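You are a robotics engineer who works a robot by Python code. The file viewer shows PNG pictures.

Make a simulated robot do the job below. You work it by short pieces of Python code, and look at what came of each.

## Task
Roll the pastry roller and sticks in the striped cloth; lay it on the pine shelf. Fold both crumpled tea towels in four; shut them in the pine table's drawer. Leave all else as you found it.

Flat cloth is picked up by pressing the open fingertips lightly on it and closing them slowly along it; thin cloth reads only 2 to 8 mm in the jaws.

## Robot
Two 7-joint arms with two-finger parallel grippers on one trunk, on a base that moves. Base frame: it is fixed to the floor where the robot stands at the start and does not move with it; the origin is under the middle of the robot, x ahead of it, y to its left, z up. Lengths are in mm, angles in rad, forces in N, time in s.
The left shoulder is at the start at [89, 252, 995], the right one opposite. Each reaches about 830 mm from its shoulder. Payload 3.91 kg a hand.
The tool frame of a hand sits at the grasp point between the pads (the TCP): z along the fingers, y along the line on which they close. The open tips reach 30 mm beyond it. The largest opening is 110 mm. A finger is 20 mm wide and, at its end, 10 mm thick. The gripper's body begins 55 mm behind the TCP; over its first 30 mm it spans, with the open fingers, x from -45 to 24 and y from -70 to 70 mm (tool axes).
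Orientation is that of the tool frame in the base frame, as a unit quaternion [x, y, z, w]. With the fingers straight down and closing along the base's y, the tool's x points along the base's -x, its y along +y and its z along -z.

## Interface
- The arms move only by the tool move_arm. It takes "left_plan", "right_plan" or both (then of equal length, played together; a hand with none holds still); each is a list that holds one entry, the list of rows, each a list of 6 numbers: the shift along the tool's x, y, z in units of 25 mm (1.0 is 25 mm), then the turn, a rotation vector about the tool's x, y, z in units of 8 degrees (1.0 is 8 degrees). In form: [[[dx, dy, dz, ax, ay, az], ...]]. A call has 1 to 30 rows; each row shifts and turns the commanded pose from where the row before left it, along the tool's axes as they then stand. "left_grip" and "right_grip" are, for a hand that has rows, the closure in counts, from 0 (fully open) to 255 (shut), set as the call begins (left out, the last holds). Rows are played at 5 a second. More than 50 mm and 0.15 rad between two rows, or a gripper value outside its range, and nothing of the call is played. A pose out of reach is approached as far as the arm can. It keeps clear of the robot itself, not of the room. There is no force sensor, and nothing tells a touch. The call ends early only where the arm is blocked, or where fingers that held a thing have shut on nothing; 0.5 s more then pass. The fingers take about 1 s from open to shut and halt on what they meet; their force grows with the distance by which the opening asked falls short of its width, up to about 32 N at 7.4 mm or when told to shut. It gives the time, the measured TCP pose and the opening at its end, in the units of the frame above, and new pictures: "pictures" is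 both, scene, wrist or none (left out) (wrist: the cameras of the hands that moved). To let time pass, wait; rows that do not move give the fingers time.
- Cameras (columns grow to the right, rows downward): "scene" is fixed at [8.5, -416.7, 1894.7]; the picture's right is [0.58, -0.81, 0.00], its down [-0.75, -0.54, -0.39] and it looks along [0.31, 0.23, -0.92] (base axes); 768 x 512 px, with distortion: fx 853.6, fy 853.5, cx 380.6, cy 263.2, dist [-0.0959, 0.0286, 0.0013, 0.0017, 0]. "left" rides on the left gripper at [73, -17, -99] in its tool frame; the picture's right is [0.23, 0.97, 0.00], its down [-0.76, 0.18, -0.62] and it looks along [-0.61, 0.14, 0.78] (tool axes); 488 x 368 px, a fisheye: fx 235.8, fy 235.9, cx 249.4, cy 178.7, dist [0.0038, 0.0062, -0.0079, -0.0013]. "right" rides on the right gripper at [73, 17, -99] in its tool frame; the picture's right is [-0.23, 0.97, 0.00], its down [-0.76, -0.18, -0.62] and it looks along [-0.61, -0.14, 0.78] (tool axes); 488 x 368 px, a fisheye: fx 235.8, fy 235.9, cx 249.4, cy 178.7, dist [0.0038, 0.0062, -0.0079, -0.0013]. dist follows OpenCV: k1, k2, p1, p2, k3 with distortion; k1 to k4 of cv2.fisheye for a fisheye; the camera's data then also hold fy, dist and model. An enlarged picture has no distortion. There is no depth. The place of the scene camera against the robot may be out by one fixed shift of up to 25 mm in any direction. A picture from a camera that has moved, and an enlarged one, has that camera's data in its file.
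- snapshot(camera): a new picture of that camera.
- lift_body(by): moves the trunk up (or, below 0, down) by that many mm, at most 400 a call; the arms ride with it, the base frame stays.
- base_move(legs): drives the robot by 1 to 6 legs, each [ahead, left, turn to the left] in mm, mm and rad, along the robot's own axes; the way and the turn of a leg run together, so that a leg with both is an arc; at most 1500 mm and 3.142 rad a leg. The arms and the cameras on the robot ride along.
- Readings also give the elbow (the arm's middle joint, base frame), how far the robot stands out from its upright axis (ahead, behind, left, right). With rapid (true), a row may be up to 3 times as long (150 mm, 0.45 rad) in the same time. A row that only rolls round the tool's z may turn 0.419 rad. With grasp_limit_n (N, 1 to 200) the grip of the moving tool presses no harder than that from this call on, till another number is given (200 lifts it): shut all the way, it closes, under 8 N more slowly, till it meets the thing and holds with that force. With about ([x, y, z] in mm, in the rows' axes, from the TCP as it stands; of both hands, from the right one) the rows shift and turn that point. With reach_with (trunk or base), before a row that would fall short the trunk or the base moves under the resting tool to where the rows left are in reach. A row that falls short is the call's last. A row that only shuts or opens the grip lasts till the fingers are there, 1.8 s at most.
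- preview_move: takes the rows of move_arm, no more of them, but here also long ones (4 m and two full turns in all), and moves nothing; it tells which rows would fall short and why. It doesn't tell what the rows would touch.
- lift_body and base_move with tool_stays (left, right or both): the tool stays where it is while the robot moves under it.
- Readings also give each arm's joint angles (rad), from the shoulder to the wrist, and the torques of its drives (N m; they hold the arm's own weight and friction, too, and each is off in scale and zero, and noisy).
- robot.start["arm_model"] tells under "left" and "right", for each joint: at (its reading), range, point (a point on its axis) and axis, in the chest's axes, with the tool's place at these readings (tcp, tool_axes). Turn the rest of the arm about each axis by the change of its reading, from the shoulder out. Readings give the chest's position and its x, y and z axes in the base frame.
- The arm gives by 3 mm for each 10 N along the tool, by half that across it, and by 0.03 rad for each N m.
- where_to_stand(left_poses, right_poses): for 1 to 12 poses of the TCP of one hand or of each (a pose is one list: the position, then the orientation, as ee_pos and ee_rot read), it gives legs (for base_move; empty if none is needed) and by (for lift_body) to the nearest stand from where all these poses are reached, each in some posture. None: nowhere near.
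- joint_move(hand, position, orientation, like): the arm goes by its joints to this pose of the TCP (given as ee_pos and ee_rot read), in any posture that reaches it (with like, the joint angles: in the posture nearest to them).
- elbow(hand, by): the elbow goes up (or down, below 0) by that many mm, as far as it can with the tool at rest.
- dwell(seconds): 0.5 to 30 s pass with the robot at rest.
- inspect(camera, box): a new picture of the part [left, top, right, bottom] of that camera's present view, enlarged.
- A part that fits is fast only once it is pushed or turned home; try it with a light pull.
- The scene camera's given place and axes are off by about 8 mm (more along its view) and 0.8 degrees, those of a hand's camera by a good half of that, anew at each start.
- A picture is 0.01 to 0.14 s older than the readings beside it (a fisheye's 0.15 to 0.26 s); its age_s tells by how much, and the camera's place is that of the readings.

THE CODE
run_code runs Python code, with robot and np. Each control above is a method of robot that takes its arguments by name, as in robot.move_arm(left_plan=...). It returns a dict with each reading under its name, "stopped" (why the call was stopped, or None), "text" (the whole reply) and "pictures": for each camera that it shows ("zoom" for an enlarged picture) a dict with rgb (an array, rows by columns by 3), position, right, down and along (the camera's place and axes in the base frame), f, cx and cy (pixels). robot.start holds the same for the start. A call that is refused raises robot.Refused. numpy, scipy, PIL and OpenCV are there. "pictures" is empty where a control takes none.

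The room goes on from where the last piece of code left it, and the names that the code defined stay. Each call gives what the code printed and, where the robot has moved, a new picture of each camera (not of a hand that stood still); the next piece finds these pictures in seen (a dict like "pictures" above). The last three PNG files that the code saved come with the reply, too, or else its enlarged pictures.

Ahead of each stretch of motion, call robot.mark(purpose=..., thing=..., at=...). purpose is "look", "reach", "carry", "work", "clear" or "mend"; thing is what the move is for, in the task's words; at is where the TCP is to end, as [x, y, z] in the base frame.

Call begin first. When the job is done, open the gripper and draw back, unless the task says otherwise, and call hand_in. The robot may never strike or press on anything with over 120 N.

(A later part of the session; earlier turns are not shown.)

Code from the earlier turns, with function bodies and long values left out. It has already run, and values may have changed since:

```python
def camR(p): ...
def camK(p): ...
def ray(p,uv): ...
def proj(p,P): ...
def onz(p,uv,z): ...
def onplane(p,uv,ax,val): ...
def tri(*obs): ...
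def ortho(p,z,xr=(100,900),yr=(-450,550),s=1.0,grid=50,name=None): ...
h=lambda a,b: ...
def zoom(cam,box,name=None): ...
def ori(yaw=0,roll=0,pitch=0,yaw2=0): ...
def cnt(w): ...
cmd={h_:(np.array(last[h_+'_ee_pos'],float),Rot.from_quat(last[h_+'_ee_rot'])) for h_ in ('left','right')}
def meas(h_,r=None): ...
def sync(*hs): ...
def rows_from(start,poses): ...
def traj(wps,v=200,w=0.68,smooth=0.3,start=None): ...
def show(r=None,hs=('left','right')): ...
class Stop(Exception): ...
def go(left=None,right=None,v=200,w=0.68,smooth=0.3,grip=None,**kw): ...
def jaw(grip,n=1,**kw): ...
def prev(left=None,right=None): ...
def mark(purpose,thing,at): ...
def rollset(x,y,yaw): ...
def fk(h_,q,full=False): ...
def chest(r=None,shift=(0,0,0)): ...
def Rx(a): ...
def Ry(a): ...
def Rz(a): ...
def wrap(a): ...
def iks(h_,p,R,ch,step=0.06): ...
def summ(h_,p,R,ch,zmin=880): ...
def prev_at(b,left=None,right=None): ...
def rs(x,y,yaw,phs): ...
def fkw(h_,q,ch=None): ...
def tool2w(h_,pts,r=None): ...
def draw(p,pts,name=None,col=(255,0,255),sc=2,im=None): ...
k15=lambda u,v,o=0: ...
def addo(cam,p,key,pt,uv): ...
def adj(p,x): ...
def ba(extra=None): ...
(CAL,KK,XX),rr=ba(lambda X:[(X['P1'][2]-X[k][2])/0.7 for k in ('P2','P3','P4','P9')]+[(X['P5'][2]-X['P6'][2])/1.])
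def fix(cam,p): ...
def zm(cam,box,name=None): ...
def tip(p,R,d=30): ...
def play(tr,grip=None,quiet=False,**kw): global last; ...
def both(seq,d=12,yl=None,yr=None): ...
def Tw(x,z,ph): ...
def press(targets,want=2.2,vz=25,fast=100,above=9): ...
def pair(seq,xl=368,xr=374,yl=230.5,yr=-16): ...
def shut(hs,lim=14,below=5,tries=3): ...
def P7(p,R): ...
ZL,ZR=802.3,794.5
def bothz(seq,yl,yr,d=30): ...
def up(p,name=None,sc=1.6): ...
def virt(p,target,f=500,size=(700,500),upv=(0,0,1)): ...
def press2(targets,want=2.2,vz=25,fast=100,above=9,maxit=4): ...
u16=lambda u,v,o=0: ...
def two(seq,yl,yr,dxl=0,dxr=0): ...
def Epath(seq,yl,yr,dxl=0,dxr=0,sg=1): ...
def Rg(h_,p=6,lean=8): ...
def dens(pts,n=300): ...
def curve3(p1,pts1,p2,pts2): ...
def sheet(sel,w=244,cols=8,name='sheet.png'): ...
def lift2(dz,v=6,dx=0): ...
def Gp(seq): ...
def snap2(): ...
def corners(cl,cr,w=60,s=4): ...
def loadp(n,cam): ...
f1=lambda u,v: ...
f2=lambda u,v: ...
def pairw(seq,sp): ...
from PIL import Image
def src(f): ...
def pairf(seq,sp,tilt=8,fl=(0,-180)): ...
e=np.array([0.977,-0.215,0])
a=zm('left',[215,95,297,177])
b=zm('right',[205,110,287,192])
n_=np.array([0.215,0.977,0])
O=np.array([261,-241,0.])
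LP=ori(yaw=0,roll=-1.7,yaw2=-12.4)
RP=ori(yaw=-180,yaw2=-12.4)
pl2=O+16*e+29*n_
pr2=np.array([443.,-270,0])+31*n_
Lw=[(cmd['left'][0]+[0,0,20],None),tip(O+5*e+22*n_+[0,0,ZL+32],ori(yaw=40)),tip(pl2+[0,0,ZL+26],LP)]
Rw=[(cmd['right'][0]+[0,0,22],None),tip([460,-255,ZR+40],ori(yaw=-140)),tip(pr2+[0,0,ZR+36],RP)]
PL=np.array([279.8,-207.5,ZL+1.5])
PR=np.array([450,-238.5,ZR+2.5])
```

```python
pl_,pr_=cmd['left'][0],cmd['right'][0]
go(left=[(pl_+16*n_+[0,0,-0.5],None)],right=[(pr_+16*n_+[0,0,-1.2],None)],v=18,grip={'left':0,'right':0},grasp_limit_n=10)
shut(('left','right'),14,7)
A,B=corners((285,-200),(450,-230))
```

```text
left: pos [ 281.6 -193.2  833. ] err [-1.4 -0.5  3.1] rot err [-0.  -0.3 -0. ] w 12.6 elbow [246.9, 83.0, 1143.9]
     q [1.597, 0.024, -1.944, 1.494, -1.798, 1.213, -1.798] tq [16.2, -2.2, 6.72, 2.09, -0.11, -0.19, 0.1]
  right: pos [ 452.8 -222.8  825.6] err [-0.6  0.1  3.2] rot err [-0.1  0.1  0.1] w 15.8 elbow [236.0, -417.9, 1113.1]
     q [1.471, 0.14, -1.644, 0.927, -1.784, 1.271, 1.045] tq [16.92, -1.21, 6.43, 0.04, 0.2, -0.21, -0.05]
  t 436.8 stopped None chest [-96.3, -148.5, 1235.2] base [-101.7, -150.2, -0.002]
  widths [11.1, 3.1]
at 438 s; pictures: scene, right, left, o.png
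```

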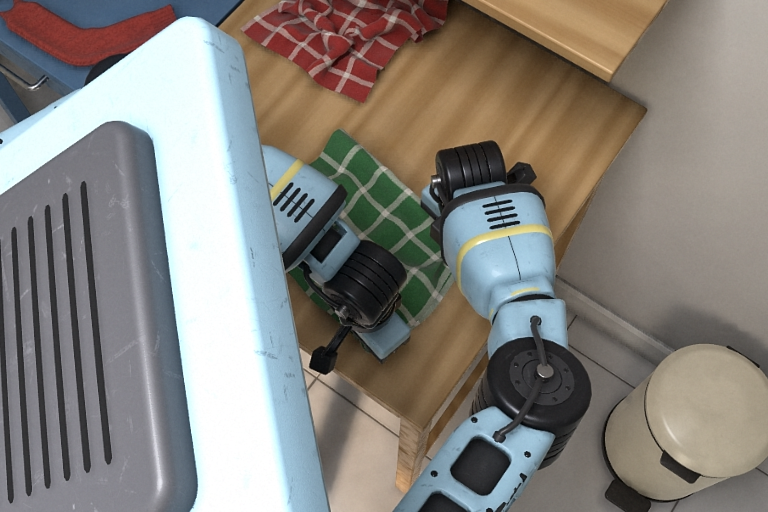

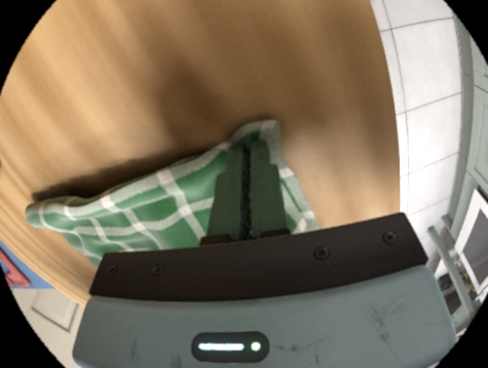

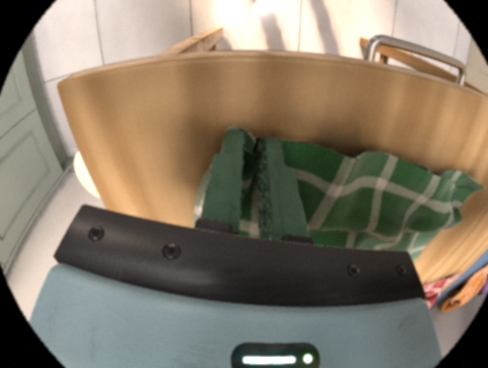

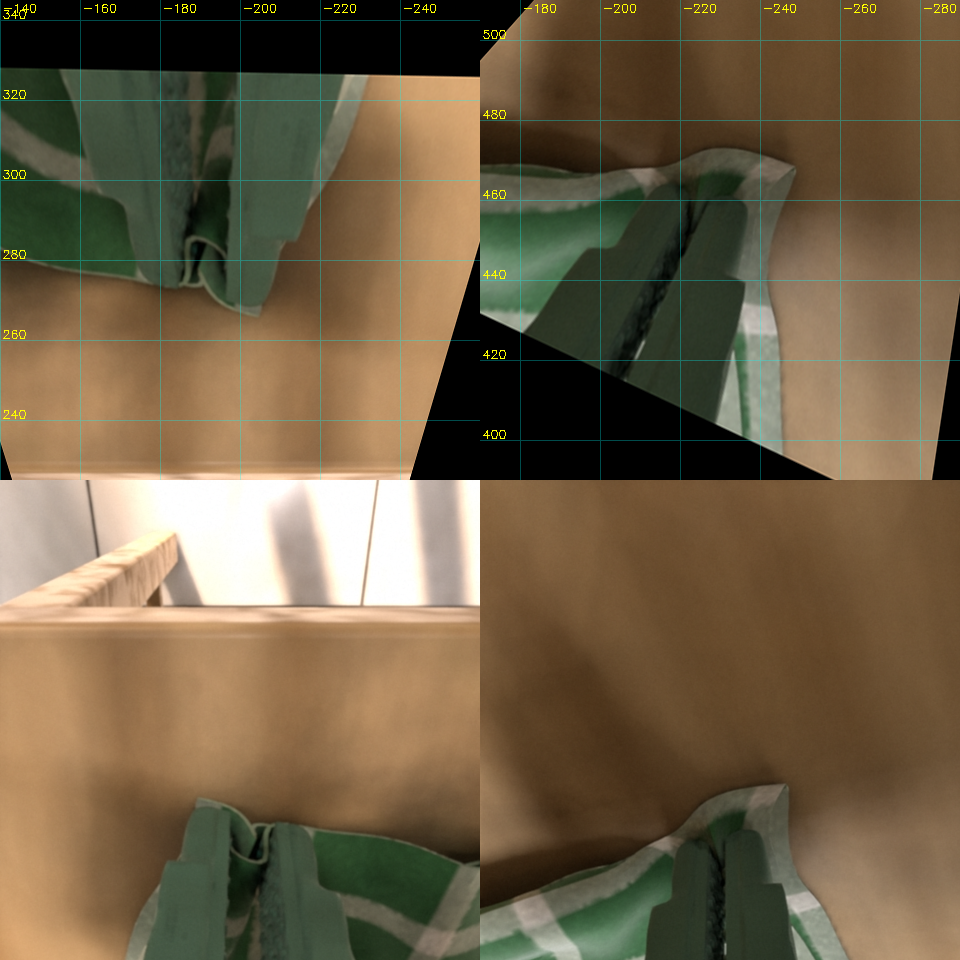

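```python
a=zm('left',[215,110,297,192]); b=zm('right',[205,110,287,192])
Image.fromarray(np.hstack([a['rgb'],b['rgb']])).save('o.png'); show()
```

```text
left: pos [ 281.4 -193.6  833. ] err [-1.6 -0.9  3.1] rot err [-0.  -0.3 -0.1] w 11.1 elbow [246.9, 83.0, 1143.9]
     q [1.597, 0.024, -1.944, 1.494, -1.798, 1.213, -1.798] tq [15.29, -1.94, 6.94, 1.54, 0.09, -0.2, 0.12]
  right: pos [ 452.6 -222.   825.7] err [-0.8  0.9  3.3] rot err [ 0.1 -0.1  0.2] w 3.1 elbow [236.1, -418.9, 1113.0]
     q [1.471, 0.143, -1.644, 0.935, -1.787, 1.265, 1.049] tq [16.71, -1.45, 5.76, -0.15, 0.01, -0.2, -0.03]
  t 438.2 stopped None chest [-96.3, -148.5, 1235.3] base [-101.7, -150.3, -0.002]
at 438 s; pictures: o.png
```

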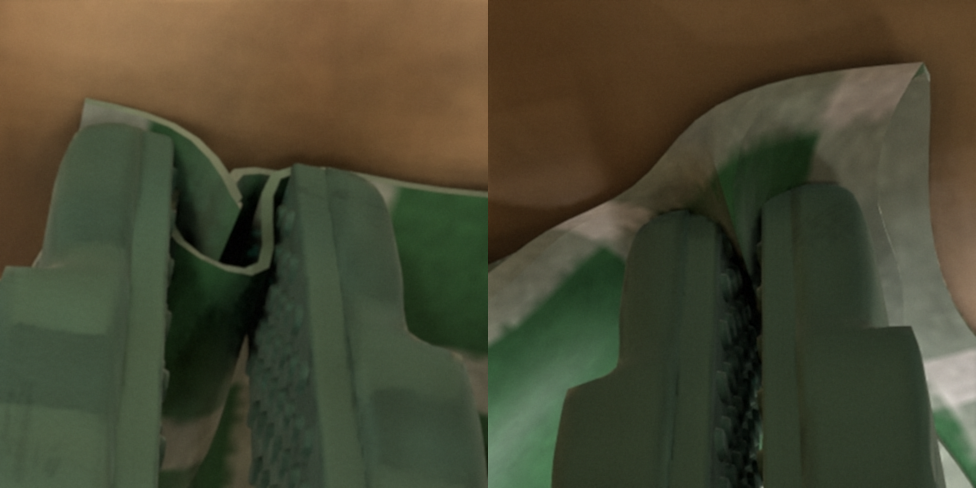

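```python
go(left=[(cmd['left'][0]+3*n_+[0,0,0.8],None)],v=10,smooth=0.1,grip={'left':0},grasp_limit_n=20,quiet=True)
shut(('left',),20,7,tries=2)
a=zm('left',[215,110,297,192]); b=zm('right',[205,110,287,192])
Image.fromarray(np.hstack([a['rgb'],b['rgb']])).save('o.png'); show()
```

```text
widths [9.4]
  left: pos [ 282.2 -191.   833.2] err [-1.5 -1.2  2.5] rot err [-0.4 -0.1 -0.2] w 9.4 elbow [246.9, 86.9, 1144.0]
     q [1.597, 0.035, -1.943, 1.501, -1.798, 1.206, -1.805] tq [15.74, -0.52, 6.52, 2.01, 0.06, 0.16, 0.09]
  right: pos [ 452.6 -222.1  825.7] err [-0.8  0.8  3.3] rot err [ 0.1 -0.1  0.2] w 3.1 elbow [236.1, -418.9, 1113.0]
     q [1.471, 0.143, -1.644, 0.935, -1.787, 1.265, 1.049] tq [16.73, -1.17, 5.82, 0.0, 0.0, -0.17, -0.01]
  t 439.6 stopped None chest [-96.3, -148.7, 1235.3] base [-101.6, -150.3, -0.002]
at 440 s; pictures: scene, o.png
```

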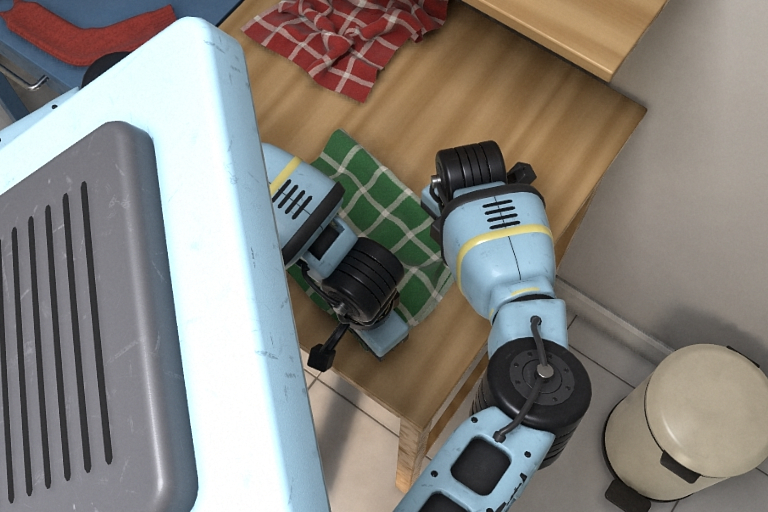

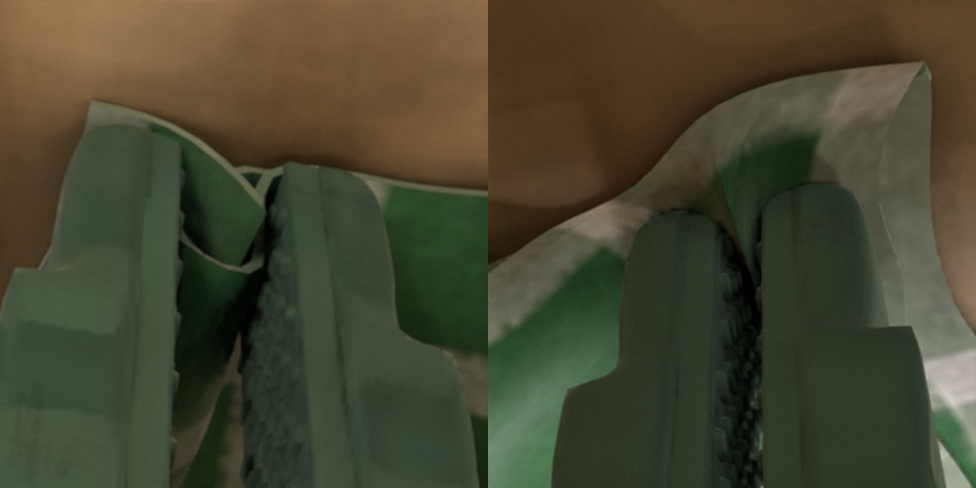

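```python
mark('work','green tea towel, second fold',cmd['left'][0]+[0,0,60])
go(left=[(cmd['left'][0]+[0,0,8],None),(cmd['left'][0]+[0,0,60],None)],right=[(cmd['right'][0]+[0,0,8],None),(cmd['right'][0]+[0,0,60],None)],v=[25,90],grasp_limit_n=18)
a=zm('left',[160,70,340,250]); b=zm('right',[160,70,340,250])
Image.fromarray(np.hstack([a['rgb'],b['rgb']])).save('o.png')
```

```text
left: pos [ 283.  -189.7  892.1] err [-0.7  0.1  1.4] rot err [-0.1  0.1 -0.2] w 9.2 elbow [255.0, 95.1, 1182.8]
     q [1.709, 0.063, -1.892, 1.602, -1.705, 1.278, -1.78] tq [17.95, -1.12, 8.97, 1.3, -0.08, -0.03, 0.12]
  right: pos [ 452.6 -222.5  884.1] err [-0.8  0.4  1.7] rot err [ 0.1 -0.2 -0. ] w 2.9 elbow [243.0, -438.8, 1141.9]
     q [1.559, 0.204, -1.616, 1.084, -1.759, 1.361, 1.119] tq [19.65, -0.29, 7.9, -0.26, -0.1, 0.03, -0.04]
  t 441.4 stopped None chest [-95.6, -148.5, 1235.5] base [-101.6, -150.3, -0.002]
at 441 s; pictures: scene, right, left, o.png
```

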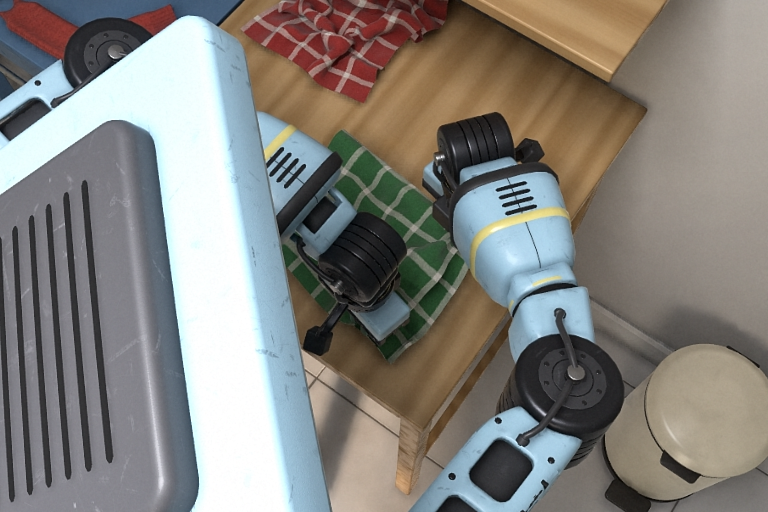

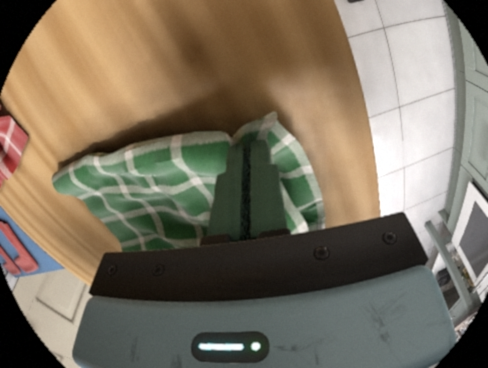

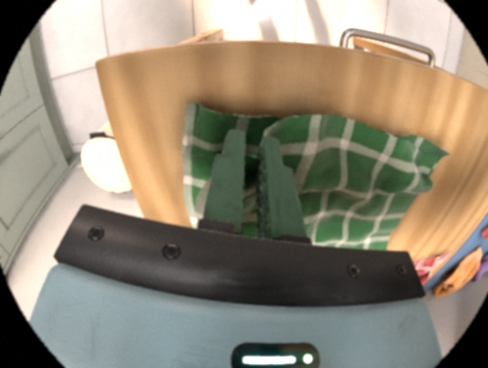

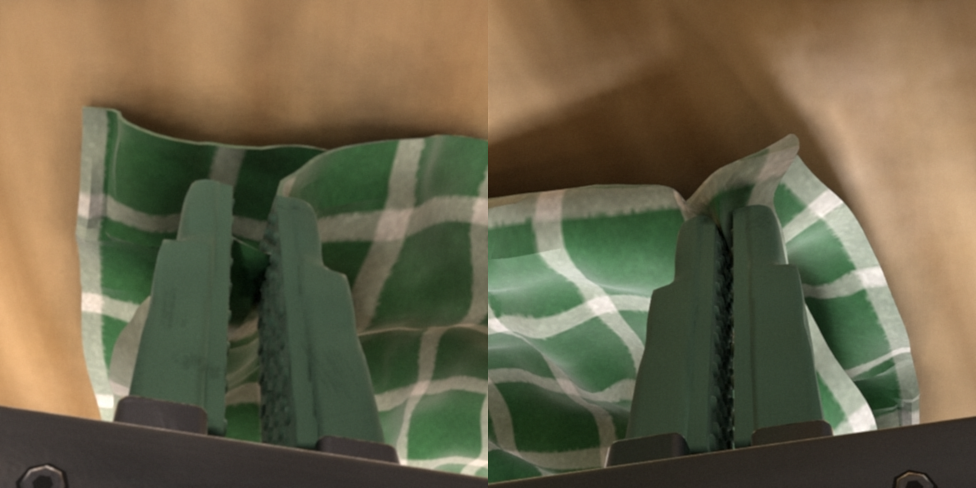

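```python
print(src(prev_at)); print(src(summ)); print(src(chest)); print(src(fix))
Lw=[tip([200,-215,ZL+70],ori(yaw=40,pitch=20)),tip([185,-222,ZL+30],ori(yaw=90,pitch=45)),tip([222,-222,ZL],ori(yaw=90,pitch=45)),
    tip([222,-270,ZL+80],ori(yaw=130,pitch=45)),tip([222,-250,ZL+135],ori(yaw=180,pitch=45)),tip([222,-160,ZL+100],ori(yaw=225,pitch=45)),tip([222,-90,ZL+10],ori(yaw=270,pitch=45))]
Rw=[tip([380,-222,ZR+8],RP)]*3+[tip([385,-260,ZR+60],ori(yaw=-185)),tip([388,-250,ZR+100],ori(yaw=-180)),tip([388,-180,ZR+75],ori(yaw=-180,roll=20)),tip([388,-130,ZR+15],ori(yaw=-180,roll=35))]
prev_at((-73,0,0),Lw,Rw);
```

```text
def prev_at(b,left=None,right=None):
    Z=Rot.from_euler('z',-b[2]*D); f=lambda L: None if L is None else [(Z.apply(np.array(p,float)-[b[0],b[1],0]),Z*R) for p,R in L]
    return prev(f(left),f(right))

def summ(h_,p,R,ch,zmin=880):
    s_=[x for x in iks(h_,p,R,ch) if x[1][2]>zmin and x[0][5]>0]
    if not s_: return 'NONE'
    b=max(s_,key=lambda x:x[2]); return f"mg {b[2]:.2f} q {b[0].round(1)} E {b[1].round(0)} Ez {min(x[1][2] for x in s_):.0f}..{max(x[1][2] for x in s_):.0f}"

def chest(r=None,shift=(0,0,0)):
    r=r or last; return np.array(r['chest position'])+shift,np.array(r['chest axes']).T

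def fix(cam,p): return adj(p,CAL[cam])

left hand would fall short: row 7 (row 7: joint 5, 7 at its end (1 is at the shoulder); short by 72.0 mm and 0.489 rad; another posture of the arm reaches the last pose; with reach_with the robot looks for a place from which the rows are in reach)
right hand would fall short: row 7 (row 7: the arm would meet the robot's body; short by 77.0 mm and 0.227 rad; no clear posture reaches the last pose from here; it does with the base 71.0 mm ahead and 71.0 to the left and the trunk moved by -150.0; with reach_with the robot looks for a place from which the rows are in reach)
at 441 s; pictures: scene
```

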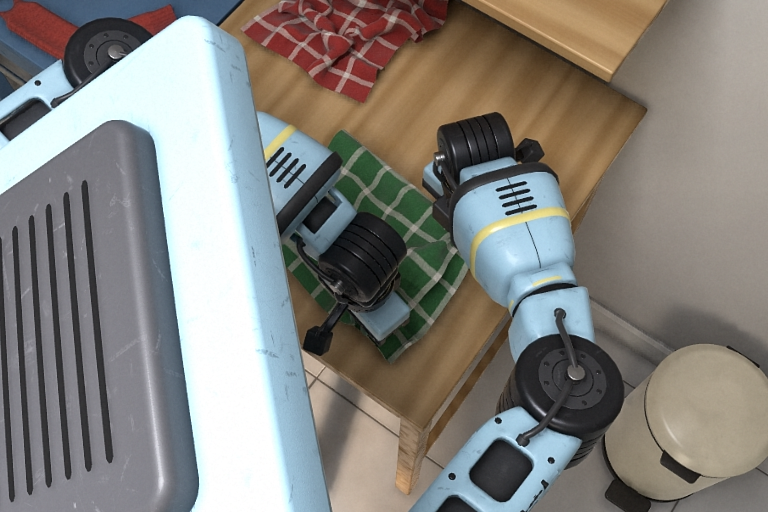

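```python
print([ (j['range']) for j in robot.start['arm_model']['left']['joints']] if 'joints' in robot.start['arm_model']['left'] else robot.start['arm_model']['left'].keys())
def Lpath(y0,y1,p0=45,p1=45):
    return [tip([200,-215,ZL+70],ori(yaw=(y0-12)/2,pitch=20)),tip([185,-222,ZL+30],ori(yaw=y0,pitch=p0)),tip([222,-222,ZL],ori(yaw=y0,pitch=p0)),
    tip([222,-270,ZL+80],ori(yaw=y0+.25*(y1-y0),pitch=p0)),tip([222,-250,ZL+135],ori(yaw=(y0+y1)/2,pitch=(p0+p1)/2)),tip([222,-160,ZL+100],ori(yaw=y0+.75*(y1-y0),pitch=p1)),tip([222,-90,ZL+10],ori(yaw=y1,pitch=p1))]
Rw=[tip([380,-222,ZR+8],RP)]*3+[tip([385,-260,ZR+60],ori(yaw=-185)),tip([388,-250,ZR+100],ori(yaw=-180)),tip([388,-180,ZR+75],ori(yaw=-180,roll=10)),tip([388,-130,ZR+15],ori(yaw=-180,roll=20))]
for a in [(-90,90),(90,240),(90,270,45,20),(90,270,35,35)]:
    print(a); prev_at((-73,0,0),Lpath(*a),Rw)
```

```text
dict_keys(['at', 'range', 'point', 'axis', 'slides', 'tcp', 'tool_axes'])
(-90, 90)
right hand would fall short: row 7 (row 7: the arm is stretched; short by 43.0 mm and 0.087 rad; the last pose is in reach with the trunk moved by -200.0 mm; with reach_with the robot looks for a place from which the rows are in reach)
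(90, 240)
left hand would fall short: row 7 (row 7: joint 5, 7 at its end (1 is at the shoulder); short by 25.0 mm and 0.14 rad; another posture of the arm reaches the last pose; with reach_with the robot looks for a place from which the rows are in reach)
right hand would fall short: row 7 (row 7: the arm would meet the robot's body; short by 43.0 mm and 0.087 rad; the last pose is in reach with the trunk moved by -200.0 mm; with reach_with the robot looks for a place from which the rows are in reach)
(90, 270, 45, 20)
right hand would fall short: row 7 (row 7: the arm is stretched; short by 43.0 mm and 0.087 rad; the last pose is in reach with the trunk moved by -200.0 mm; with reach_with the robot looks for a place from which the rows are in reach)
(90, 270, 35, 35)
left hand would fall short: row 7 (row 7: joint 5, 7 at its end (1 is at the shoulder); short by 29.0 mm and 0.209 rad; another posture of the arm reaches the last pose; with reach_with the robot looks for a place from which the rows are in reach)
right hand would fall short: row 7 (row 7: the arm is stretched; short by 43.0 mm and 0.087 rad; the last pose is in reach with the trunk moved by -200.0 mm; with reach_with the robot looks for a place from which the rows are in reach)
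at 441 s; pictures: scene
```

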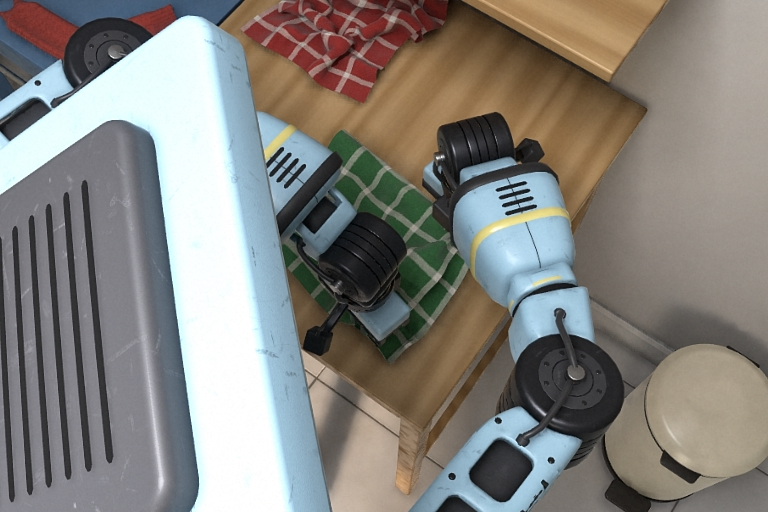

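```python
for rl,pt in [(30,25),(20,20),(10,15)]:
    Rw=[tip([380,-222,ZR+8],RP)]*3+[tip([385,-260,ZR+60],ori(yaw=-185,pitch=10)),tip([388,-250,ZR+100],ori(yaw=-180,pitch=pt)),tip([388,-180,ZR+75],ori(yaw=-180,roll=rl/2,pitch=pt)),tip([388,-120,ZR+15],ori(yaw=-180,roll=rl,pitch=pt))]
    print(rl,pt); prev_at((-73,0,0),Lpath(-90,90),Rw)
print(robot.start['arm_model']['left']['range'])
for yw in (-90,-60,0,90):
    print(yw,summ('left',*tip([222,-222,ZL],ori(yaw=yw,pitch=45)),chest(shift=(-73,0,0))))
```

```text
30 25
right hand would fall short: row 7 (row 7: the arm would meet the robot's body; short by 13.0 mm and 0.035 rad; the last pose is in reach with the trunk moved by -150.0 mm; with reach_with the robot looks for a place from which the rows are in reach)
20 20
every row is in reach
10 15
every row is in reach
[[-1.15192, 2.96706], [-0.40143, 2.56563], [-2.56563, 2.56563], [0.03491, 2.51327], [-2.86234, 2.86234], [-2.00713, 2.00713], [-3.00197, 3.00197]]
-90 mg 0.30 q [ 0.4 -0.1 -1.1  1.7  2.6  1.4  2.6] E [-77.  46. 909.] Ez 907..1189
-60 mg 0.21 q [ 1.5 -0.2 -2.2  1.7 -2.7  1.5 -1.9] E [ 157.   24. 1120.] Ez 910..1189
0 mg 0.30 q [ 0.4 -0.1 -1.1  1.7  2.6  1.4 -2.1] E [-77.  46. 909.] Ez 907..1189
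90 mg 0.30 q [ 0.4 -0.1 -1.1  1.7  2.6  1.4 -0.5] E [-77.  46. 909.] Ez 907..1189
at 441 s; pictures: scene
```

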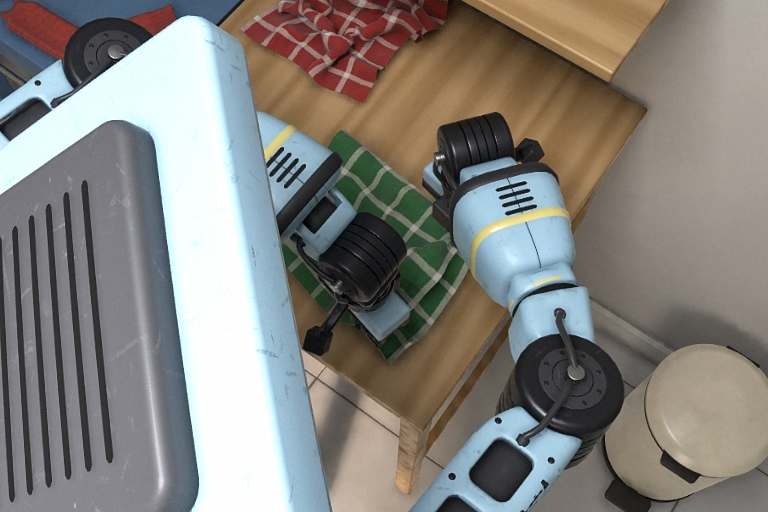

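```python
mark('mend','green tea towel, slide near corner over the table edge',[211,-192,ZL+38])
go(left=[tip([284,-192,ZL+7],LP)],right=[tip([453.4,-223,ZR+8],RP)],v=110,quiet=True)
last=robot.base_move(legs=[[-73,0,0]]); sync(); show()
pl=robot.snapshot(camera='left')['pictures']['left']
ortho(fix('left',pl),ZL+1,(150,480),(-320,80),2,20,'o.png');
```

```text
left: pos [ 208.9 -192.5  840.5] err [0. 0. 0.] rot err [0. 0. 0.] w 9.2 elbow [175.9, 84.1, 1152.1]
     q [1.618, 0.028, -1.948, 1.508, -1.777, 1.21, -1.798] tq [16.75, -1.49, 8.29, 1.8, -0.13, -0.02, 0.1]
  right: pos [ 378.9 -222.1  834.6] err [0. 0. 0.] rot err [0. 0. 0.] w 2.3 elbow [163.9, -422.9, 1116.9]
     q [1.482, 0.155, -1.639, 0.965, -1.789, 1.281, 1.068] tq [19.23, -0.27, 6.92, 0.33, -0.17, -0.05, 0.0]
  t 443.9 stopped None chest [-169.9, -148.3, 1235.5] base [-178.9, -151.0, -0.007]
at 444 s; pictures: scene, right, left, o.png
```

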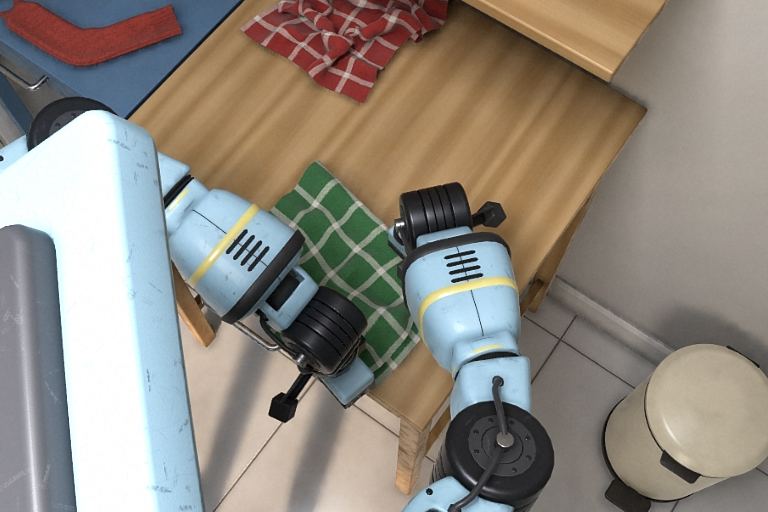

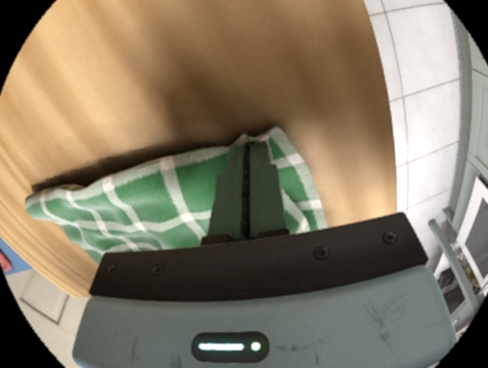

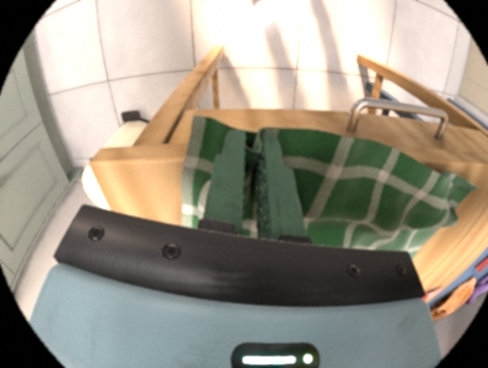

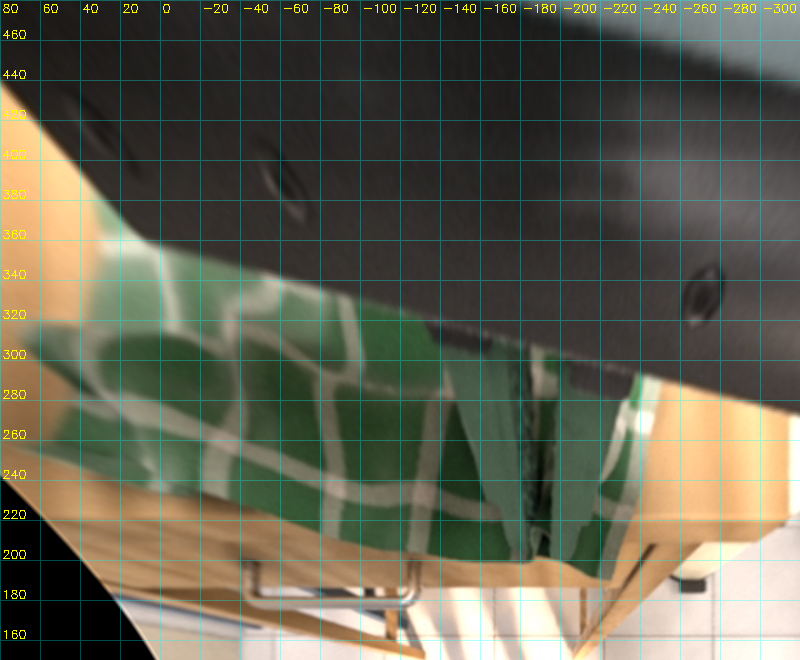

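```python
a=zm('left',[80,30,280,230]); b=zm('left',[300,40,480,220])
Image.fromarray(np.hstack([a['rgb'],b['rgb']])).resize((1464,732),Image.LANCZOS).save('o.png')
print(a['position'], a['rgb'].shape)
print(src(onz))
HB=b; HA=a
```

```text
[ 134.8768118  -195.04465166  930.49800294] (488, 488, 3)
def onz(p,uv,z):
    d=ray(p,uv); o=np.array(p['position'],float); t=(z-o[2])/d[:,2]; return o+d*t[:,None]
at 444 s; pictures: o.png
```

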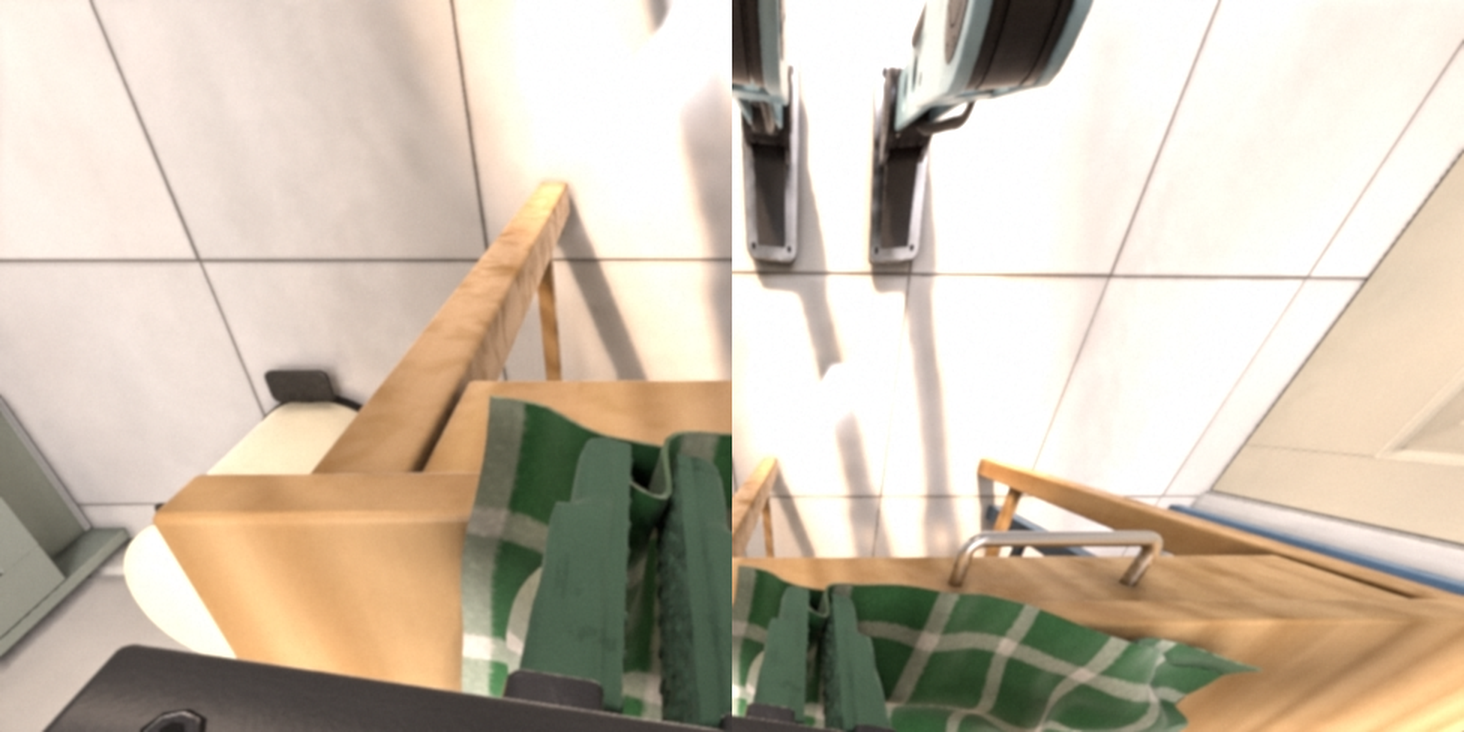

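```python
def onx(p,uv,x):
    d=ray(p,uv); o=np.array(p['position'],float); t=(x-o[0])/d[:,0]; return o+d*t[:,None]
f=lambda pts,off=0:[((u-off)/1.5,v/1.5) for u,v in pts]
print('top edge',onz(HA,f([(160,517),(460,515)]),ZL).round(0))
print('table underside',onx(HA,f([(205,476),(460,474)]),221).round(0))
for X in (235,245,255):
    print(X,'front corners',onx(HA,f([(470,381),(424,470)]),X).round(0).tolist(),onx(HB,f([(1270,555),(956,585),(1128,585)],732),X).round(0).tolist())
for X in (200,210,220):
    print(X,'bar',onx(HB,f([(975,540),(1150,538)],732),X).round(0).tolist())
print('leg foot',onz(HA,f([(541,182),(568,182)]),0).round(0),onz(HB,f([(981,461)],732),0).round(0))
print('corner',onz(HA,f([(491,397),(464,540)]),ZL).round(0))
```

```text
top edge [[ 222. -313.  802.]
 [ 222. -238.  802.]]
table underside [[ 221. -311.  784.]
 [ 221. -242.  784.]]
235 front corners [[235.0, -261.0, 684.0], [235.0, -262.0, 757.0]] [[235.0, 203.0, 685.0], [235.0, -89.0, 736.0], [235.0, 34.0, 738.0]]
245 front corners [[245.0, -268.0, 660.0], [245.0, -268.0, 740.0]] [[245.0, 243.0, 660.0], [245.0, -79.0, 717.0], [245.0, 57.0, 719.0]]
255 front corners [[255.0, -274.0, 635.0], [255.0, -275.0, 723.0]] [[255.0, 282.0, 636.0], [255.0, -68.0, 697.0], [255.0, 80.0, 699.0]]
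200 bar [[200.0, -91.0, 745.0], [200.0, 21.0, 743.0]]
210 bar [[210.0, -76.0, 716.0], [210.0, 54.0, 714.0]]
220 bar [[220.0, -60.0, 688.0], [220.0, 87.0, 685.0]]
leg foot [[ 245. -306.    0.]
 [ 245. -270.    0.]] [[253. 269.   0.]]
corner [[ 191. -225.  802.]
 [ 230. -238.  802.]]
at 444 s; pictures: none, as the robot has not moved
```

```python
def edgeR(yaw,p=40): return ori(yaw=yaw,pitch=p)
GL=edgeR(-90); az=GL.apply([0,0,1])
mark('reach','green tea towel, overhanging corner',tip([217,-215,ZL+4],GL)[0])
go(left=[(cmd['left'][0]+[0,-3,3],None)],v=10,grip={'left':40},quiet=True)
go(left=[tip([205,-196,ZL+40],LP),tip([190,-205,ZL+50],ori(yaw=-55,pitch=22)),tip(np.array([217,-215,ZL+4])-45*az,GL)],v=150,grip={'left':70})
a=zm('left',[160,20,340,200])
i1=ortho(a,ZL+1.5,(160,280),(-280,-160),4,20)
Image.fromarray(np.hstack([i1,a['rgb'][:480,:480]])).save('o.png')
```

```text
left: pos [ 169.3 -215.6  863.8] err [ 0.5 -0.6  0. ] rot err [ 0.  -0.  -0.1] w 70.3 elbow [168.1, 8.0, 1183.9]
     q [1.735, -0.216, -2.227, 1.845, -2.426, 1.461, -2.332] tq [14.72, -0.03, 7.32, 1.83, -0.57, 0.33, 0.13]
  t 448.5 stopped None chest [-169.0, -148.8, 1235.6] base [-179.2, -151.0, -0.007]
at 448 s; pictures: scene, left, o.png
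```

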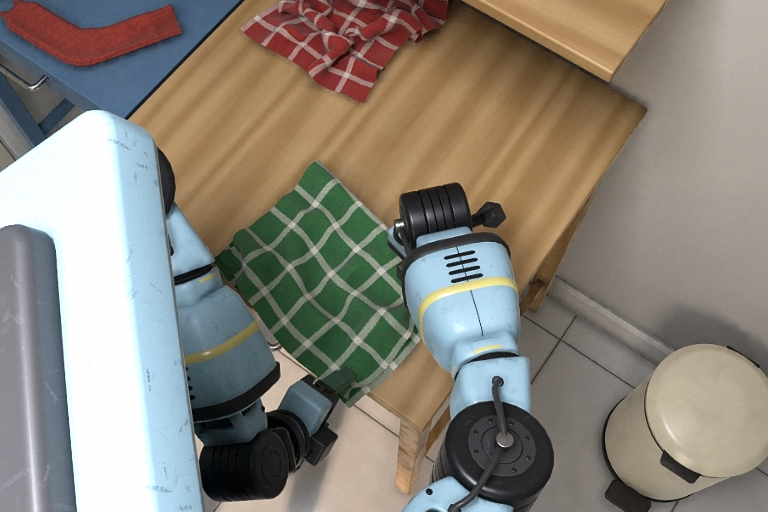

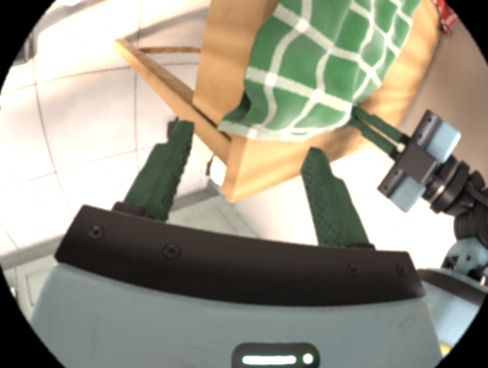

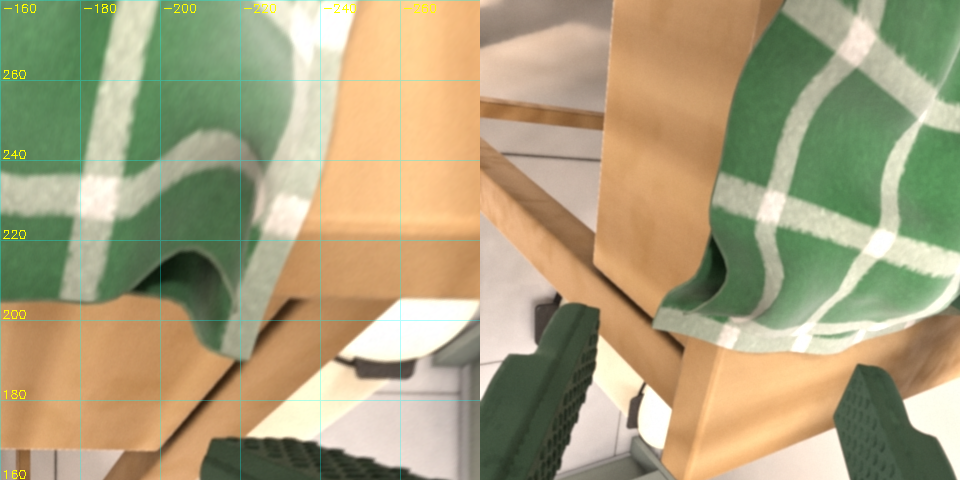

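```python
go(left=[tip([218,-214,ZL+4],GL)],v=90,quiet=True)
jaw({'left':0},grasp_limit_n=15,quiet=True)
shut(('left',),15,6,tries=2); show(hs=('left',))
a=zm('left',[190,80,310,200],'o.png')
```

```text
widths [11.5]
  left: pos [ 199.6 -214.   828.7] err [ 0.9  0.  -0.6] rot err [-0.1 -0.1 -0. ] w 11.5 elbow [166.3, 11.0, 1167.0]
     q [1.684, -0.211, -2.288, 1.709, -2.471, 1.349, -2.37] tq [14.7, -1.46, 6.92, 1.54, -0.45, 0.37, 0.08]
  t 453.8 stopped None chest [-168.9, -148.5, 1235.6] base [-179.2, -151.0, -0.007]
at 454 s; pictures: scene, left, o.png
```

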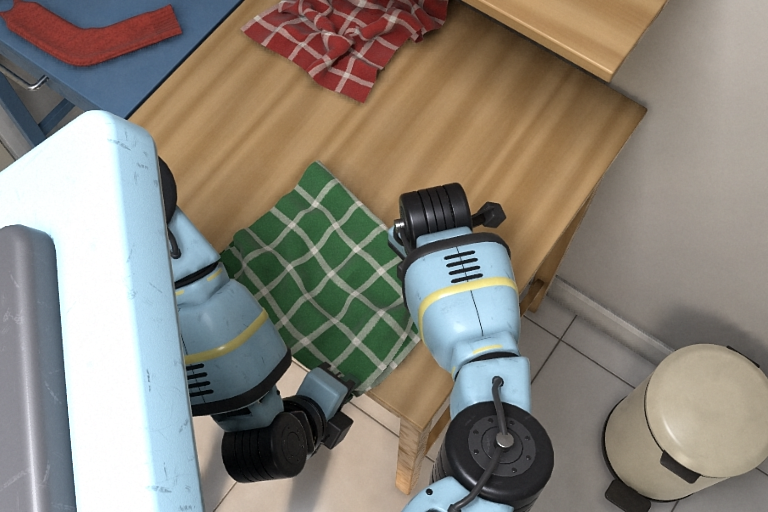

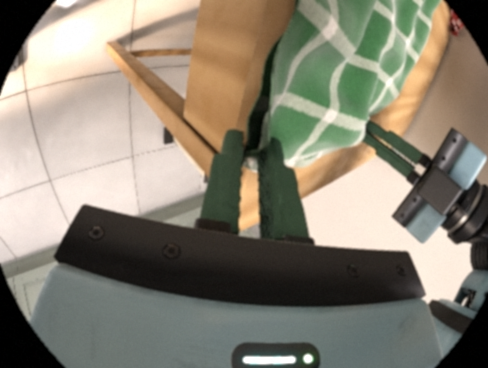

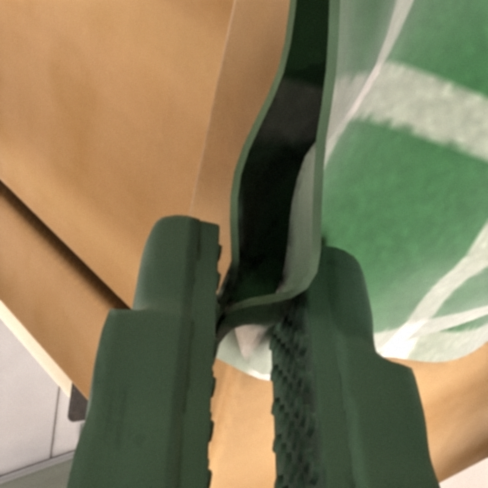

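```python
print(CAL)
S=fix('scene',robot.snapshot(camera='scene')['pictures']['scene'])
ortho(S,800,(160,560),(-340,120),2,20,'o.png');
```

```text
{'scene': array([-1.60320027,  4.77766421,  1.33193106, -0.25794493,  0.10156552,
       -0.24165582]), 'left': array([ 3.09888644e-01, -3.85513039e+00,  7.71069320e+00, -2.00502968e-03,
        5.50714182e-01, -9.97319006e-02]), 'right': array([-0.10323733, -7.05779226, -0.5284092 , -0.0083839 , -0.15511972,
       -0.01802488])}
at 454 s; pictures: o.png
```

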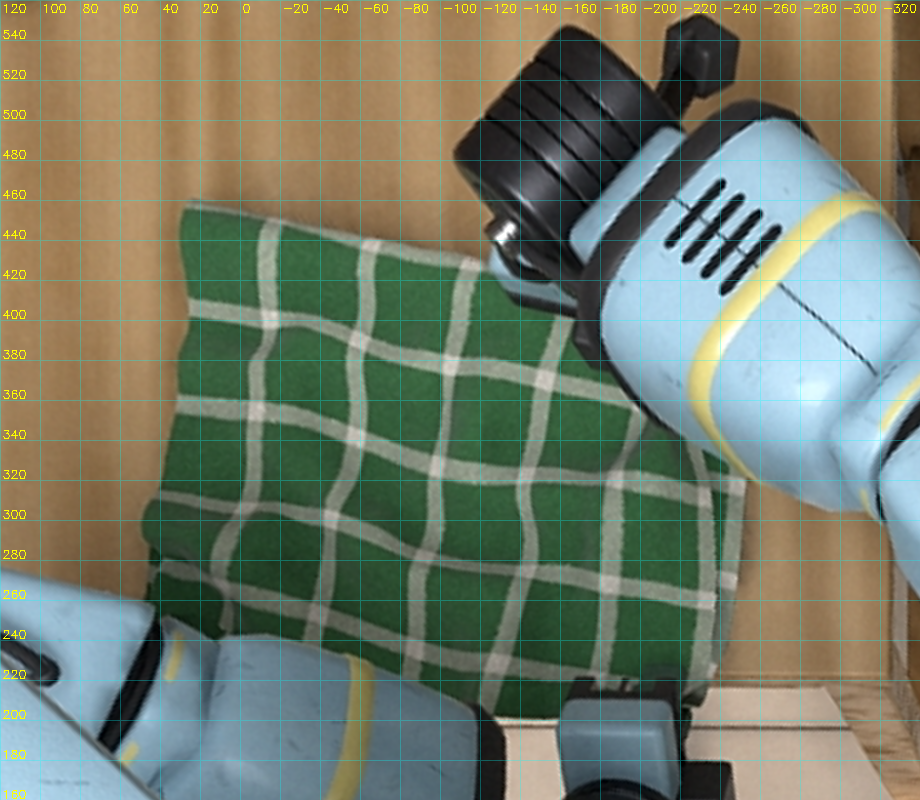

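```python
mark('work','green tea towel, second fold',tip([208,-255,ZL+118],edgeR(-18))[0])
Lw=[tip([216,-222,ZL+35],edgeR(-72)),tip([212,-243,ZL+82],edgeR(-42)),tip([208,-255,ZL+118],edgeR(-18))]
Rw=[tip([380,-226,ZR+28],ori(yaw=-189,pitch=6)),tip([378,-236,ZR+57],ori(yaw=-184,pitch=14)),tip([374,-240,ZR+82],ori(yaw=-180,pitch=20))]
r=prev(Lw,Rw)
if 'every row' in r['text']:
    go(left=Lw,right=Rw,v=110,w=0.6)
    S=fix('scene',robot.snapshot(camera='scene')['pictures']['scene'])
    ortho(S,800,(160,560),(-340,120),2,20,'o.png');
```

```text
every row is in reach
  left: pos [ 191.1 -254.3  942.6] err [ 2.4  0.7 -0.7] rot err [-0.2 -0.1  0.2] w 11.8 elbow [168.0, 30.1, 1153.8]
     q [1.609, -0.133, -1.854, 1.812, -2.471, 1.693, -1.424] tq [13.31, -3.49, 9.08, 3.93, -0.26, 0.05, 0.13]
  right: pos [ 362.9 -240.3  903.9] err [-0.8 -0.3 -0.8] rot err [-0.3  0.3 -0.1] w 2.3 elbow [160.0, -504.2, 1159.1]
     q [1.607, 0.401, -1.717, 1.55, -2.107, 1.229, 1.281] tq [19.37, 0.38, 9.53, -1.03, -0.96, -0.25, -0.05]
  t 456.8 stopped None chest [-168.9, -148.5, 1235.7] base [-179.2, -151.0, -0.007]
at 457 s; pictures: scene, right, left, o.png
```

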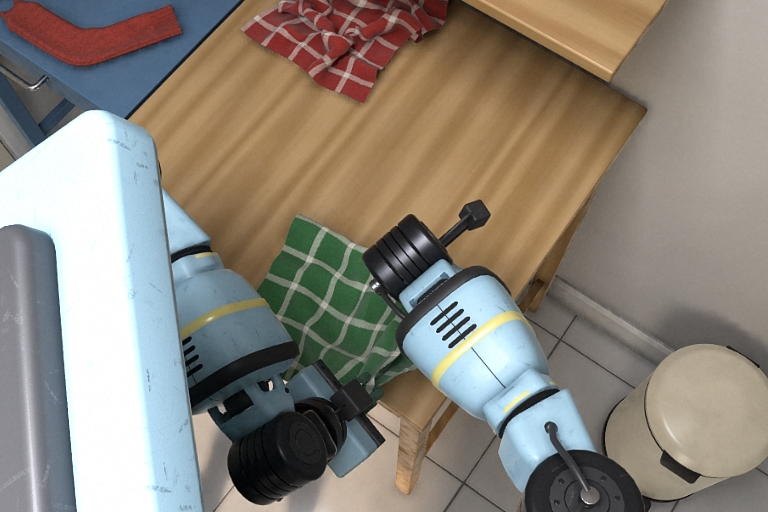

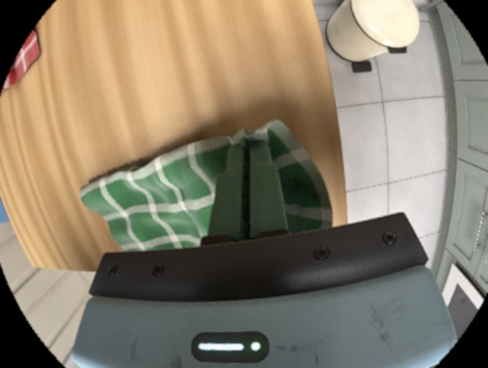

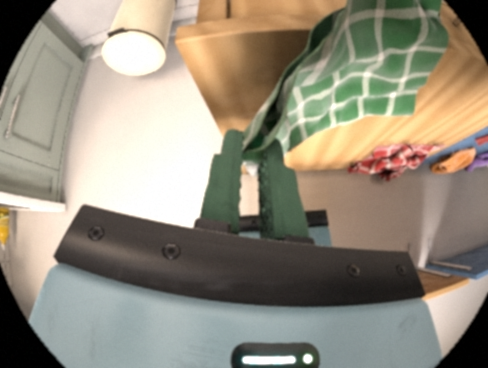

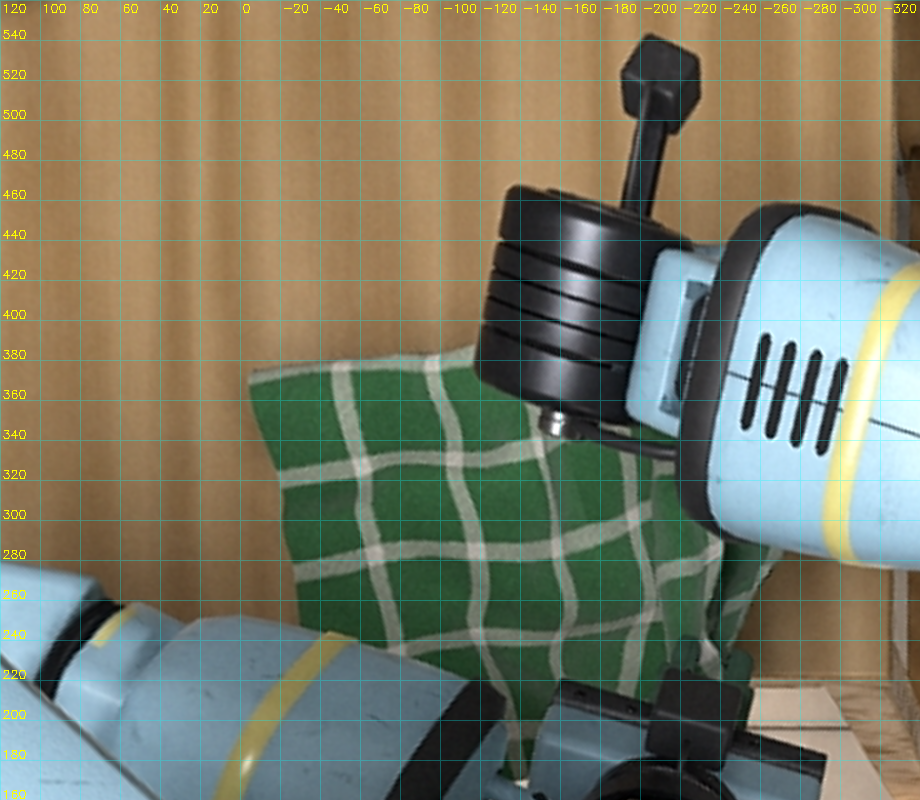

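```python
def views(xr=(120,460),yr=(-320,60),s=1.5,z=None):
    S=fix('scene',robot.snapshot(camera='scene')['pictures']['scene'])
    pl=fix('left',robot.snapshot(camera='left')['pictures']['left']); pr=fix('right',robot.snapshot(camera='right')['pictures']['right'])
    Image.fromarray(np.hstack([ortho(S,802,xr,yr,s,20),ortho(pl,ZL+3,xr,yr,s,20),ortho(pr,ZR+4,xr,yr,s,20)])).save('o.png'); return S,pl,pr
V=views(s=1.4)
a=zm('left',[220,0,460,240],'a.png')
```

```text
at 457 s; pictures: o.png, a.png
```

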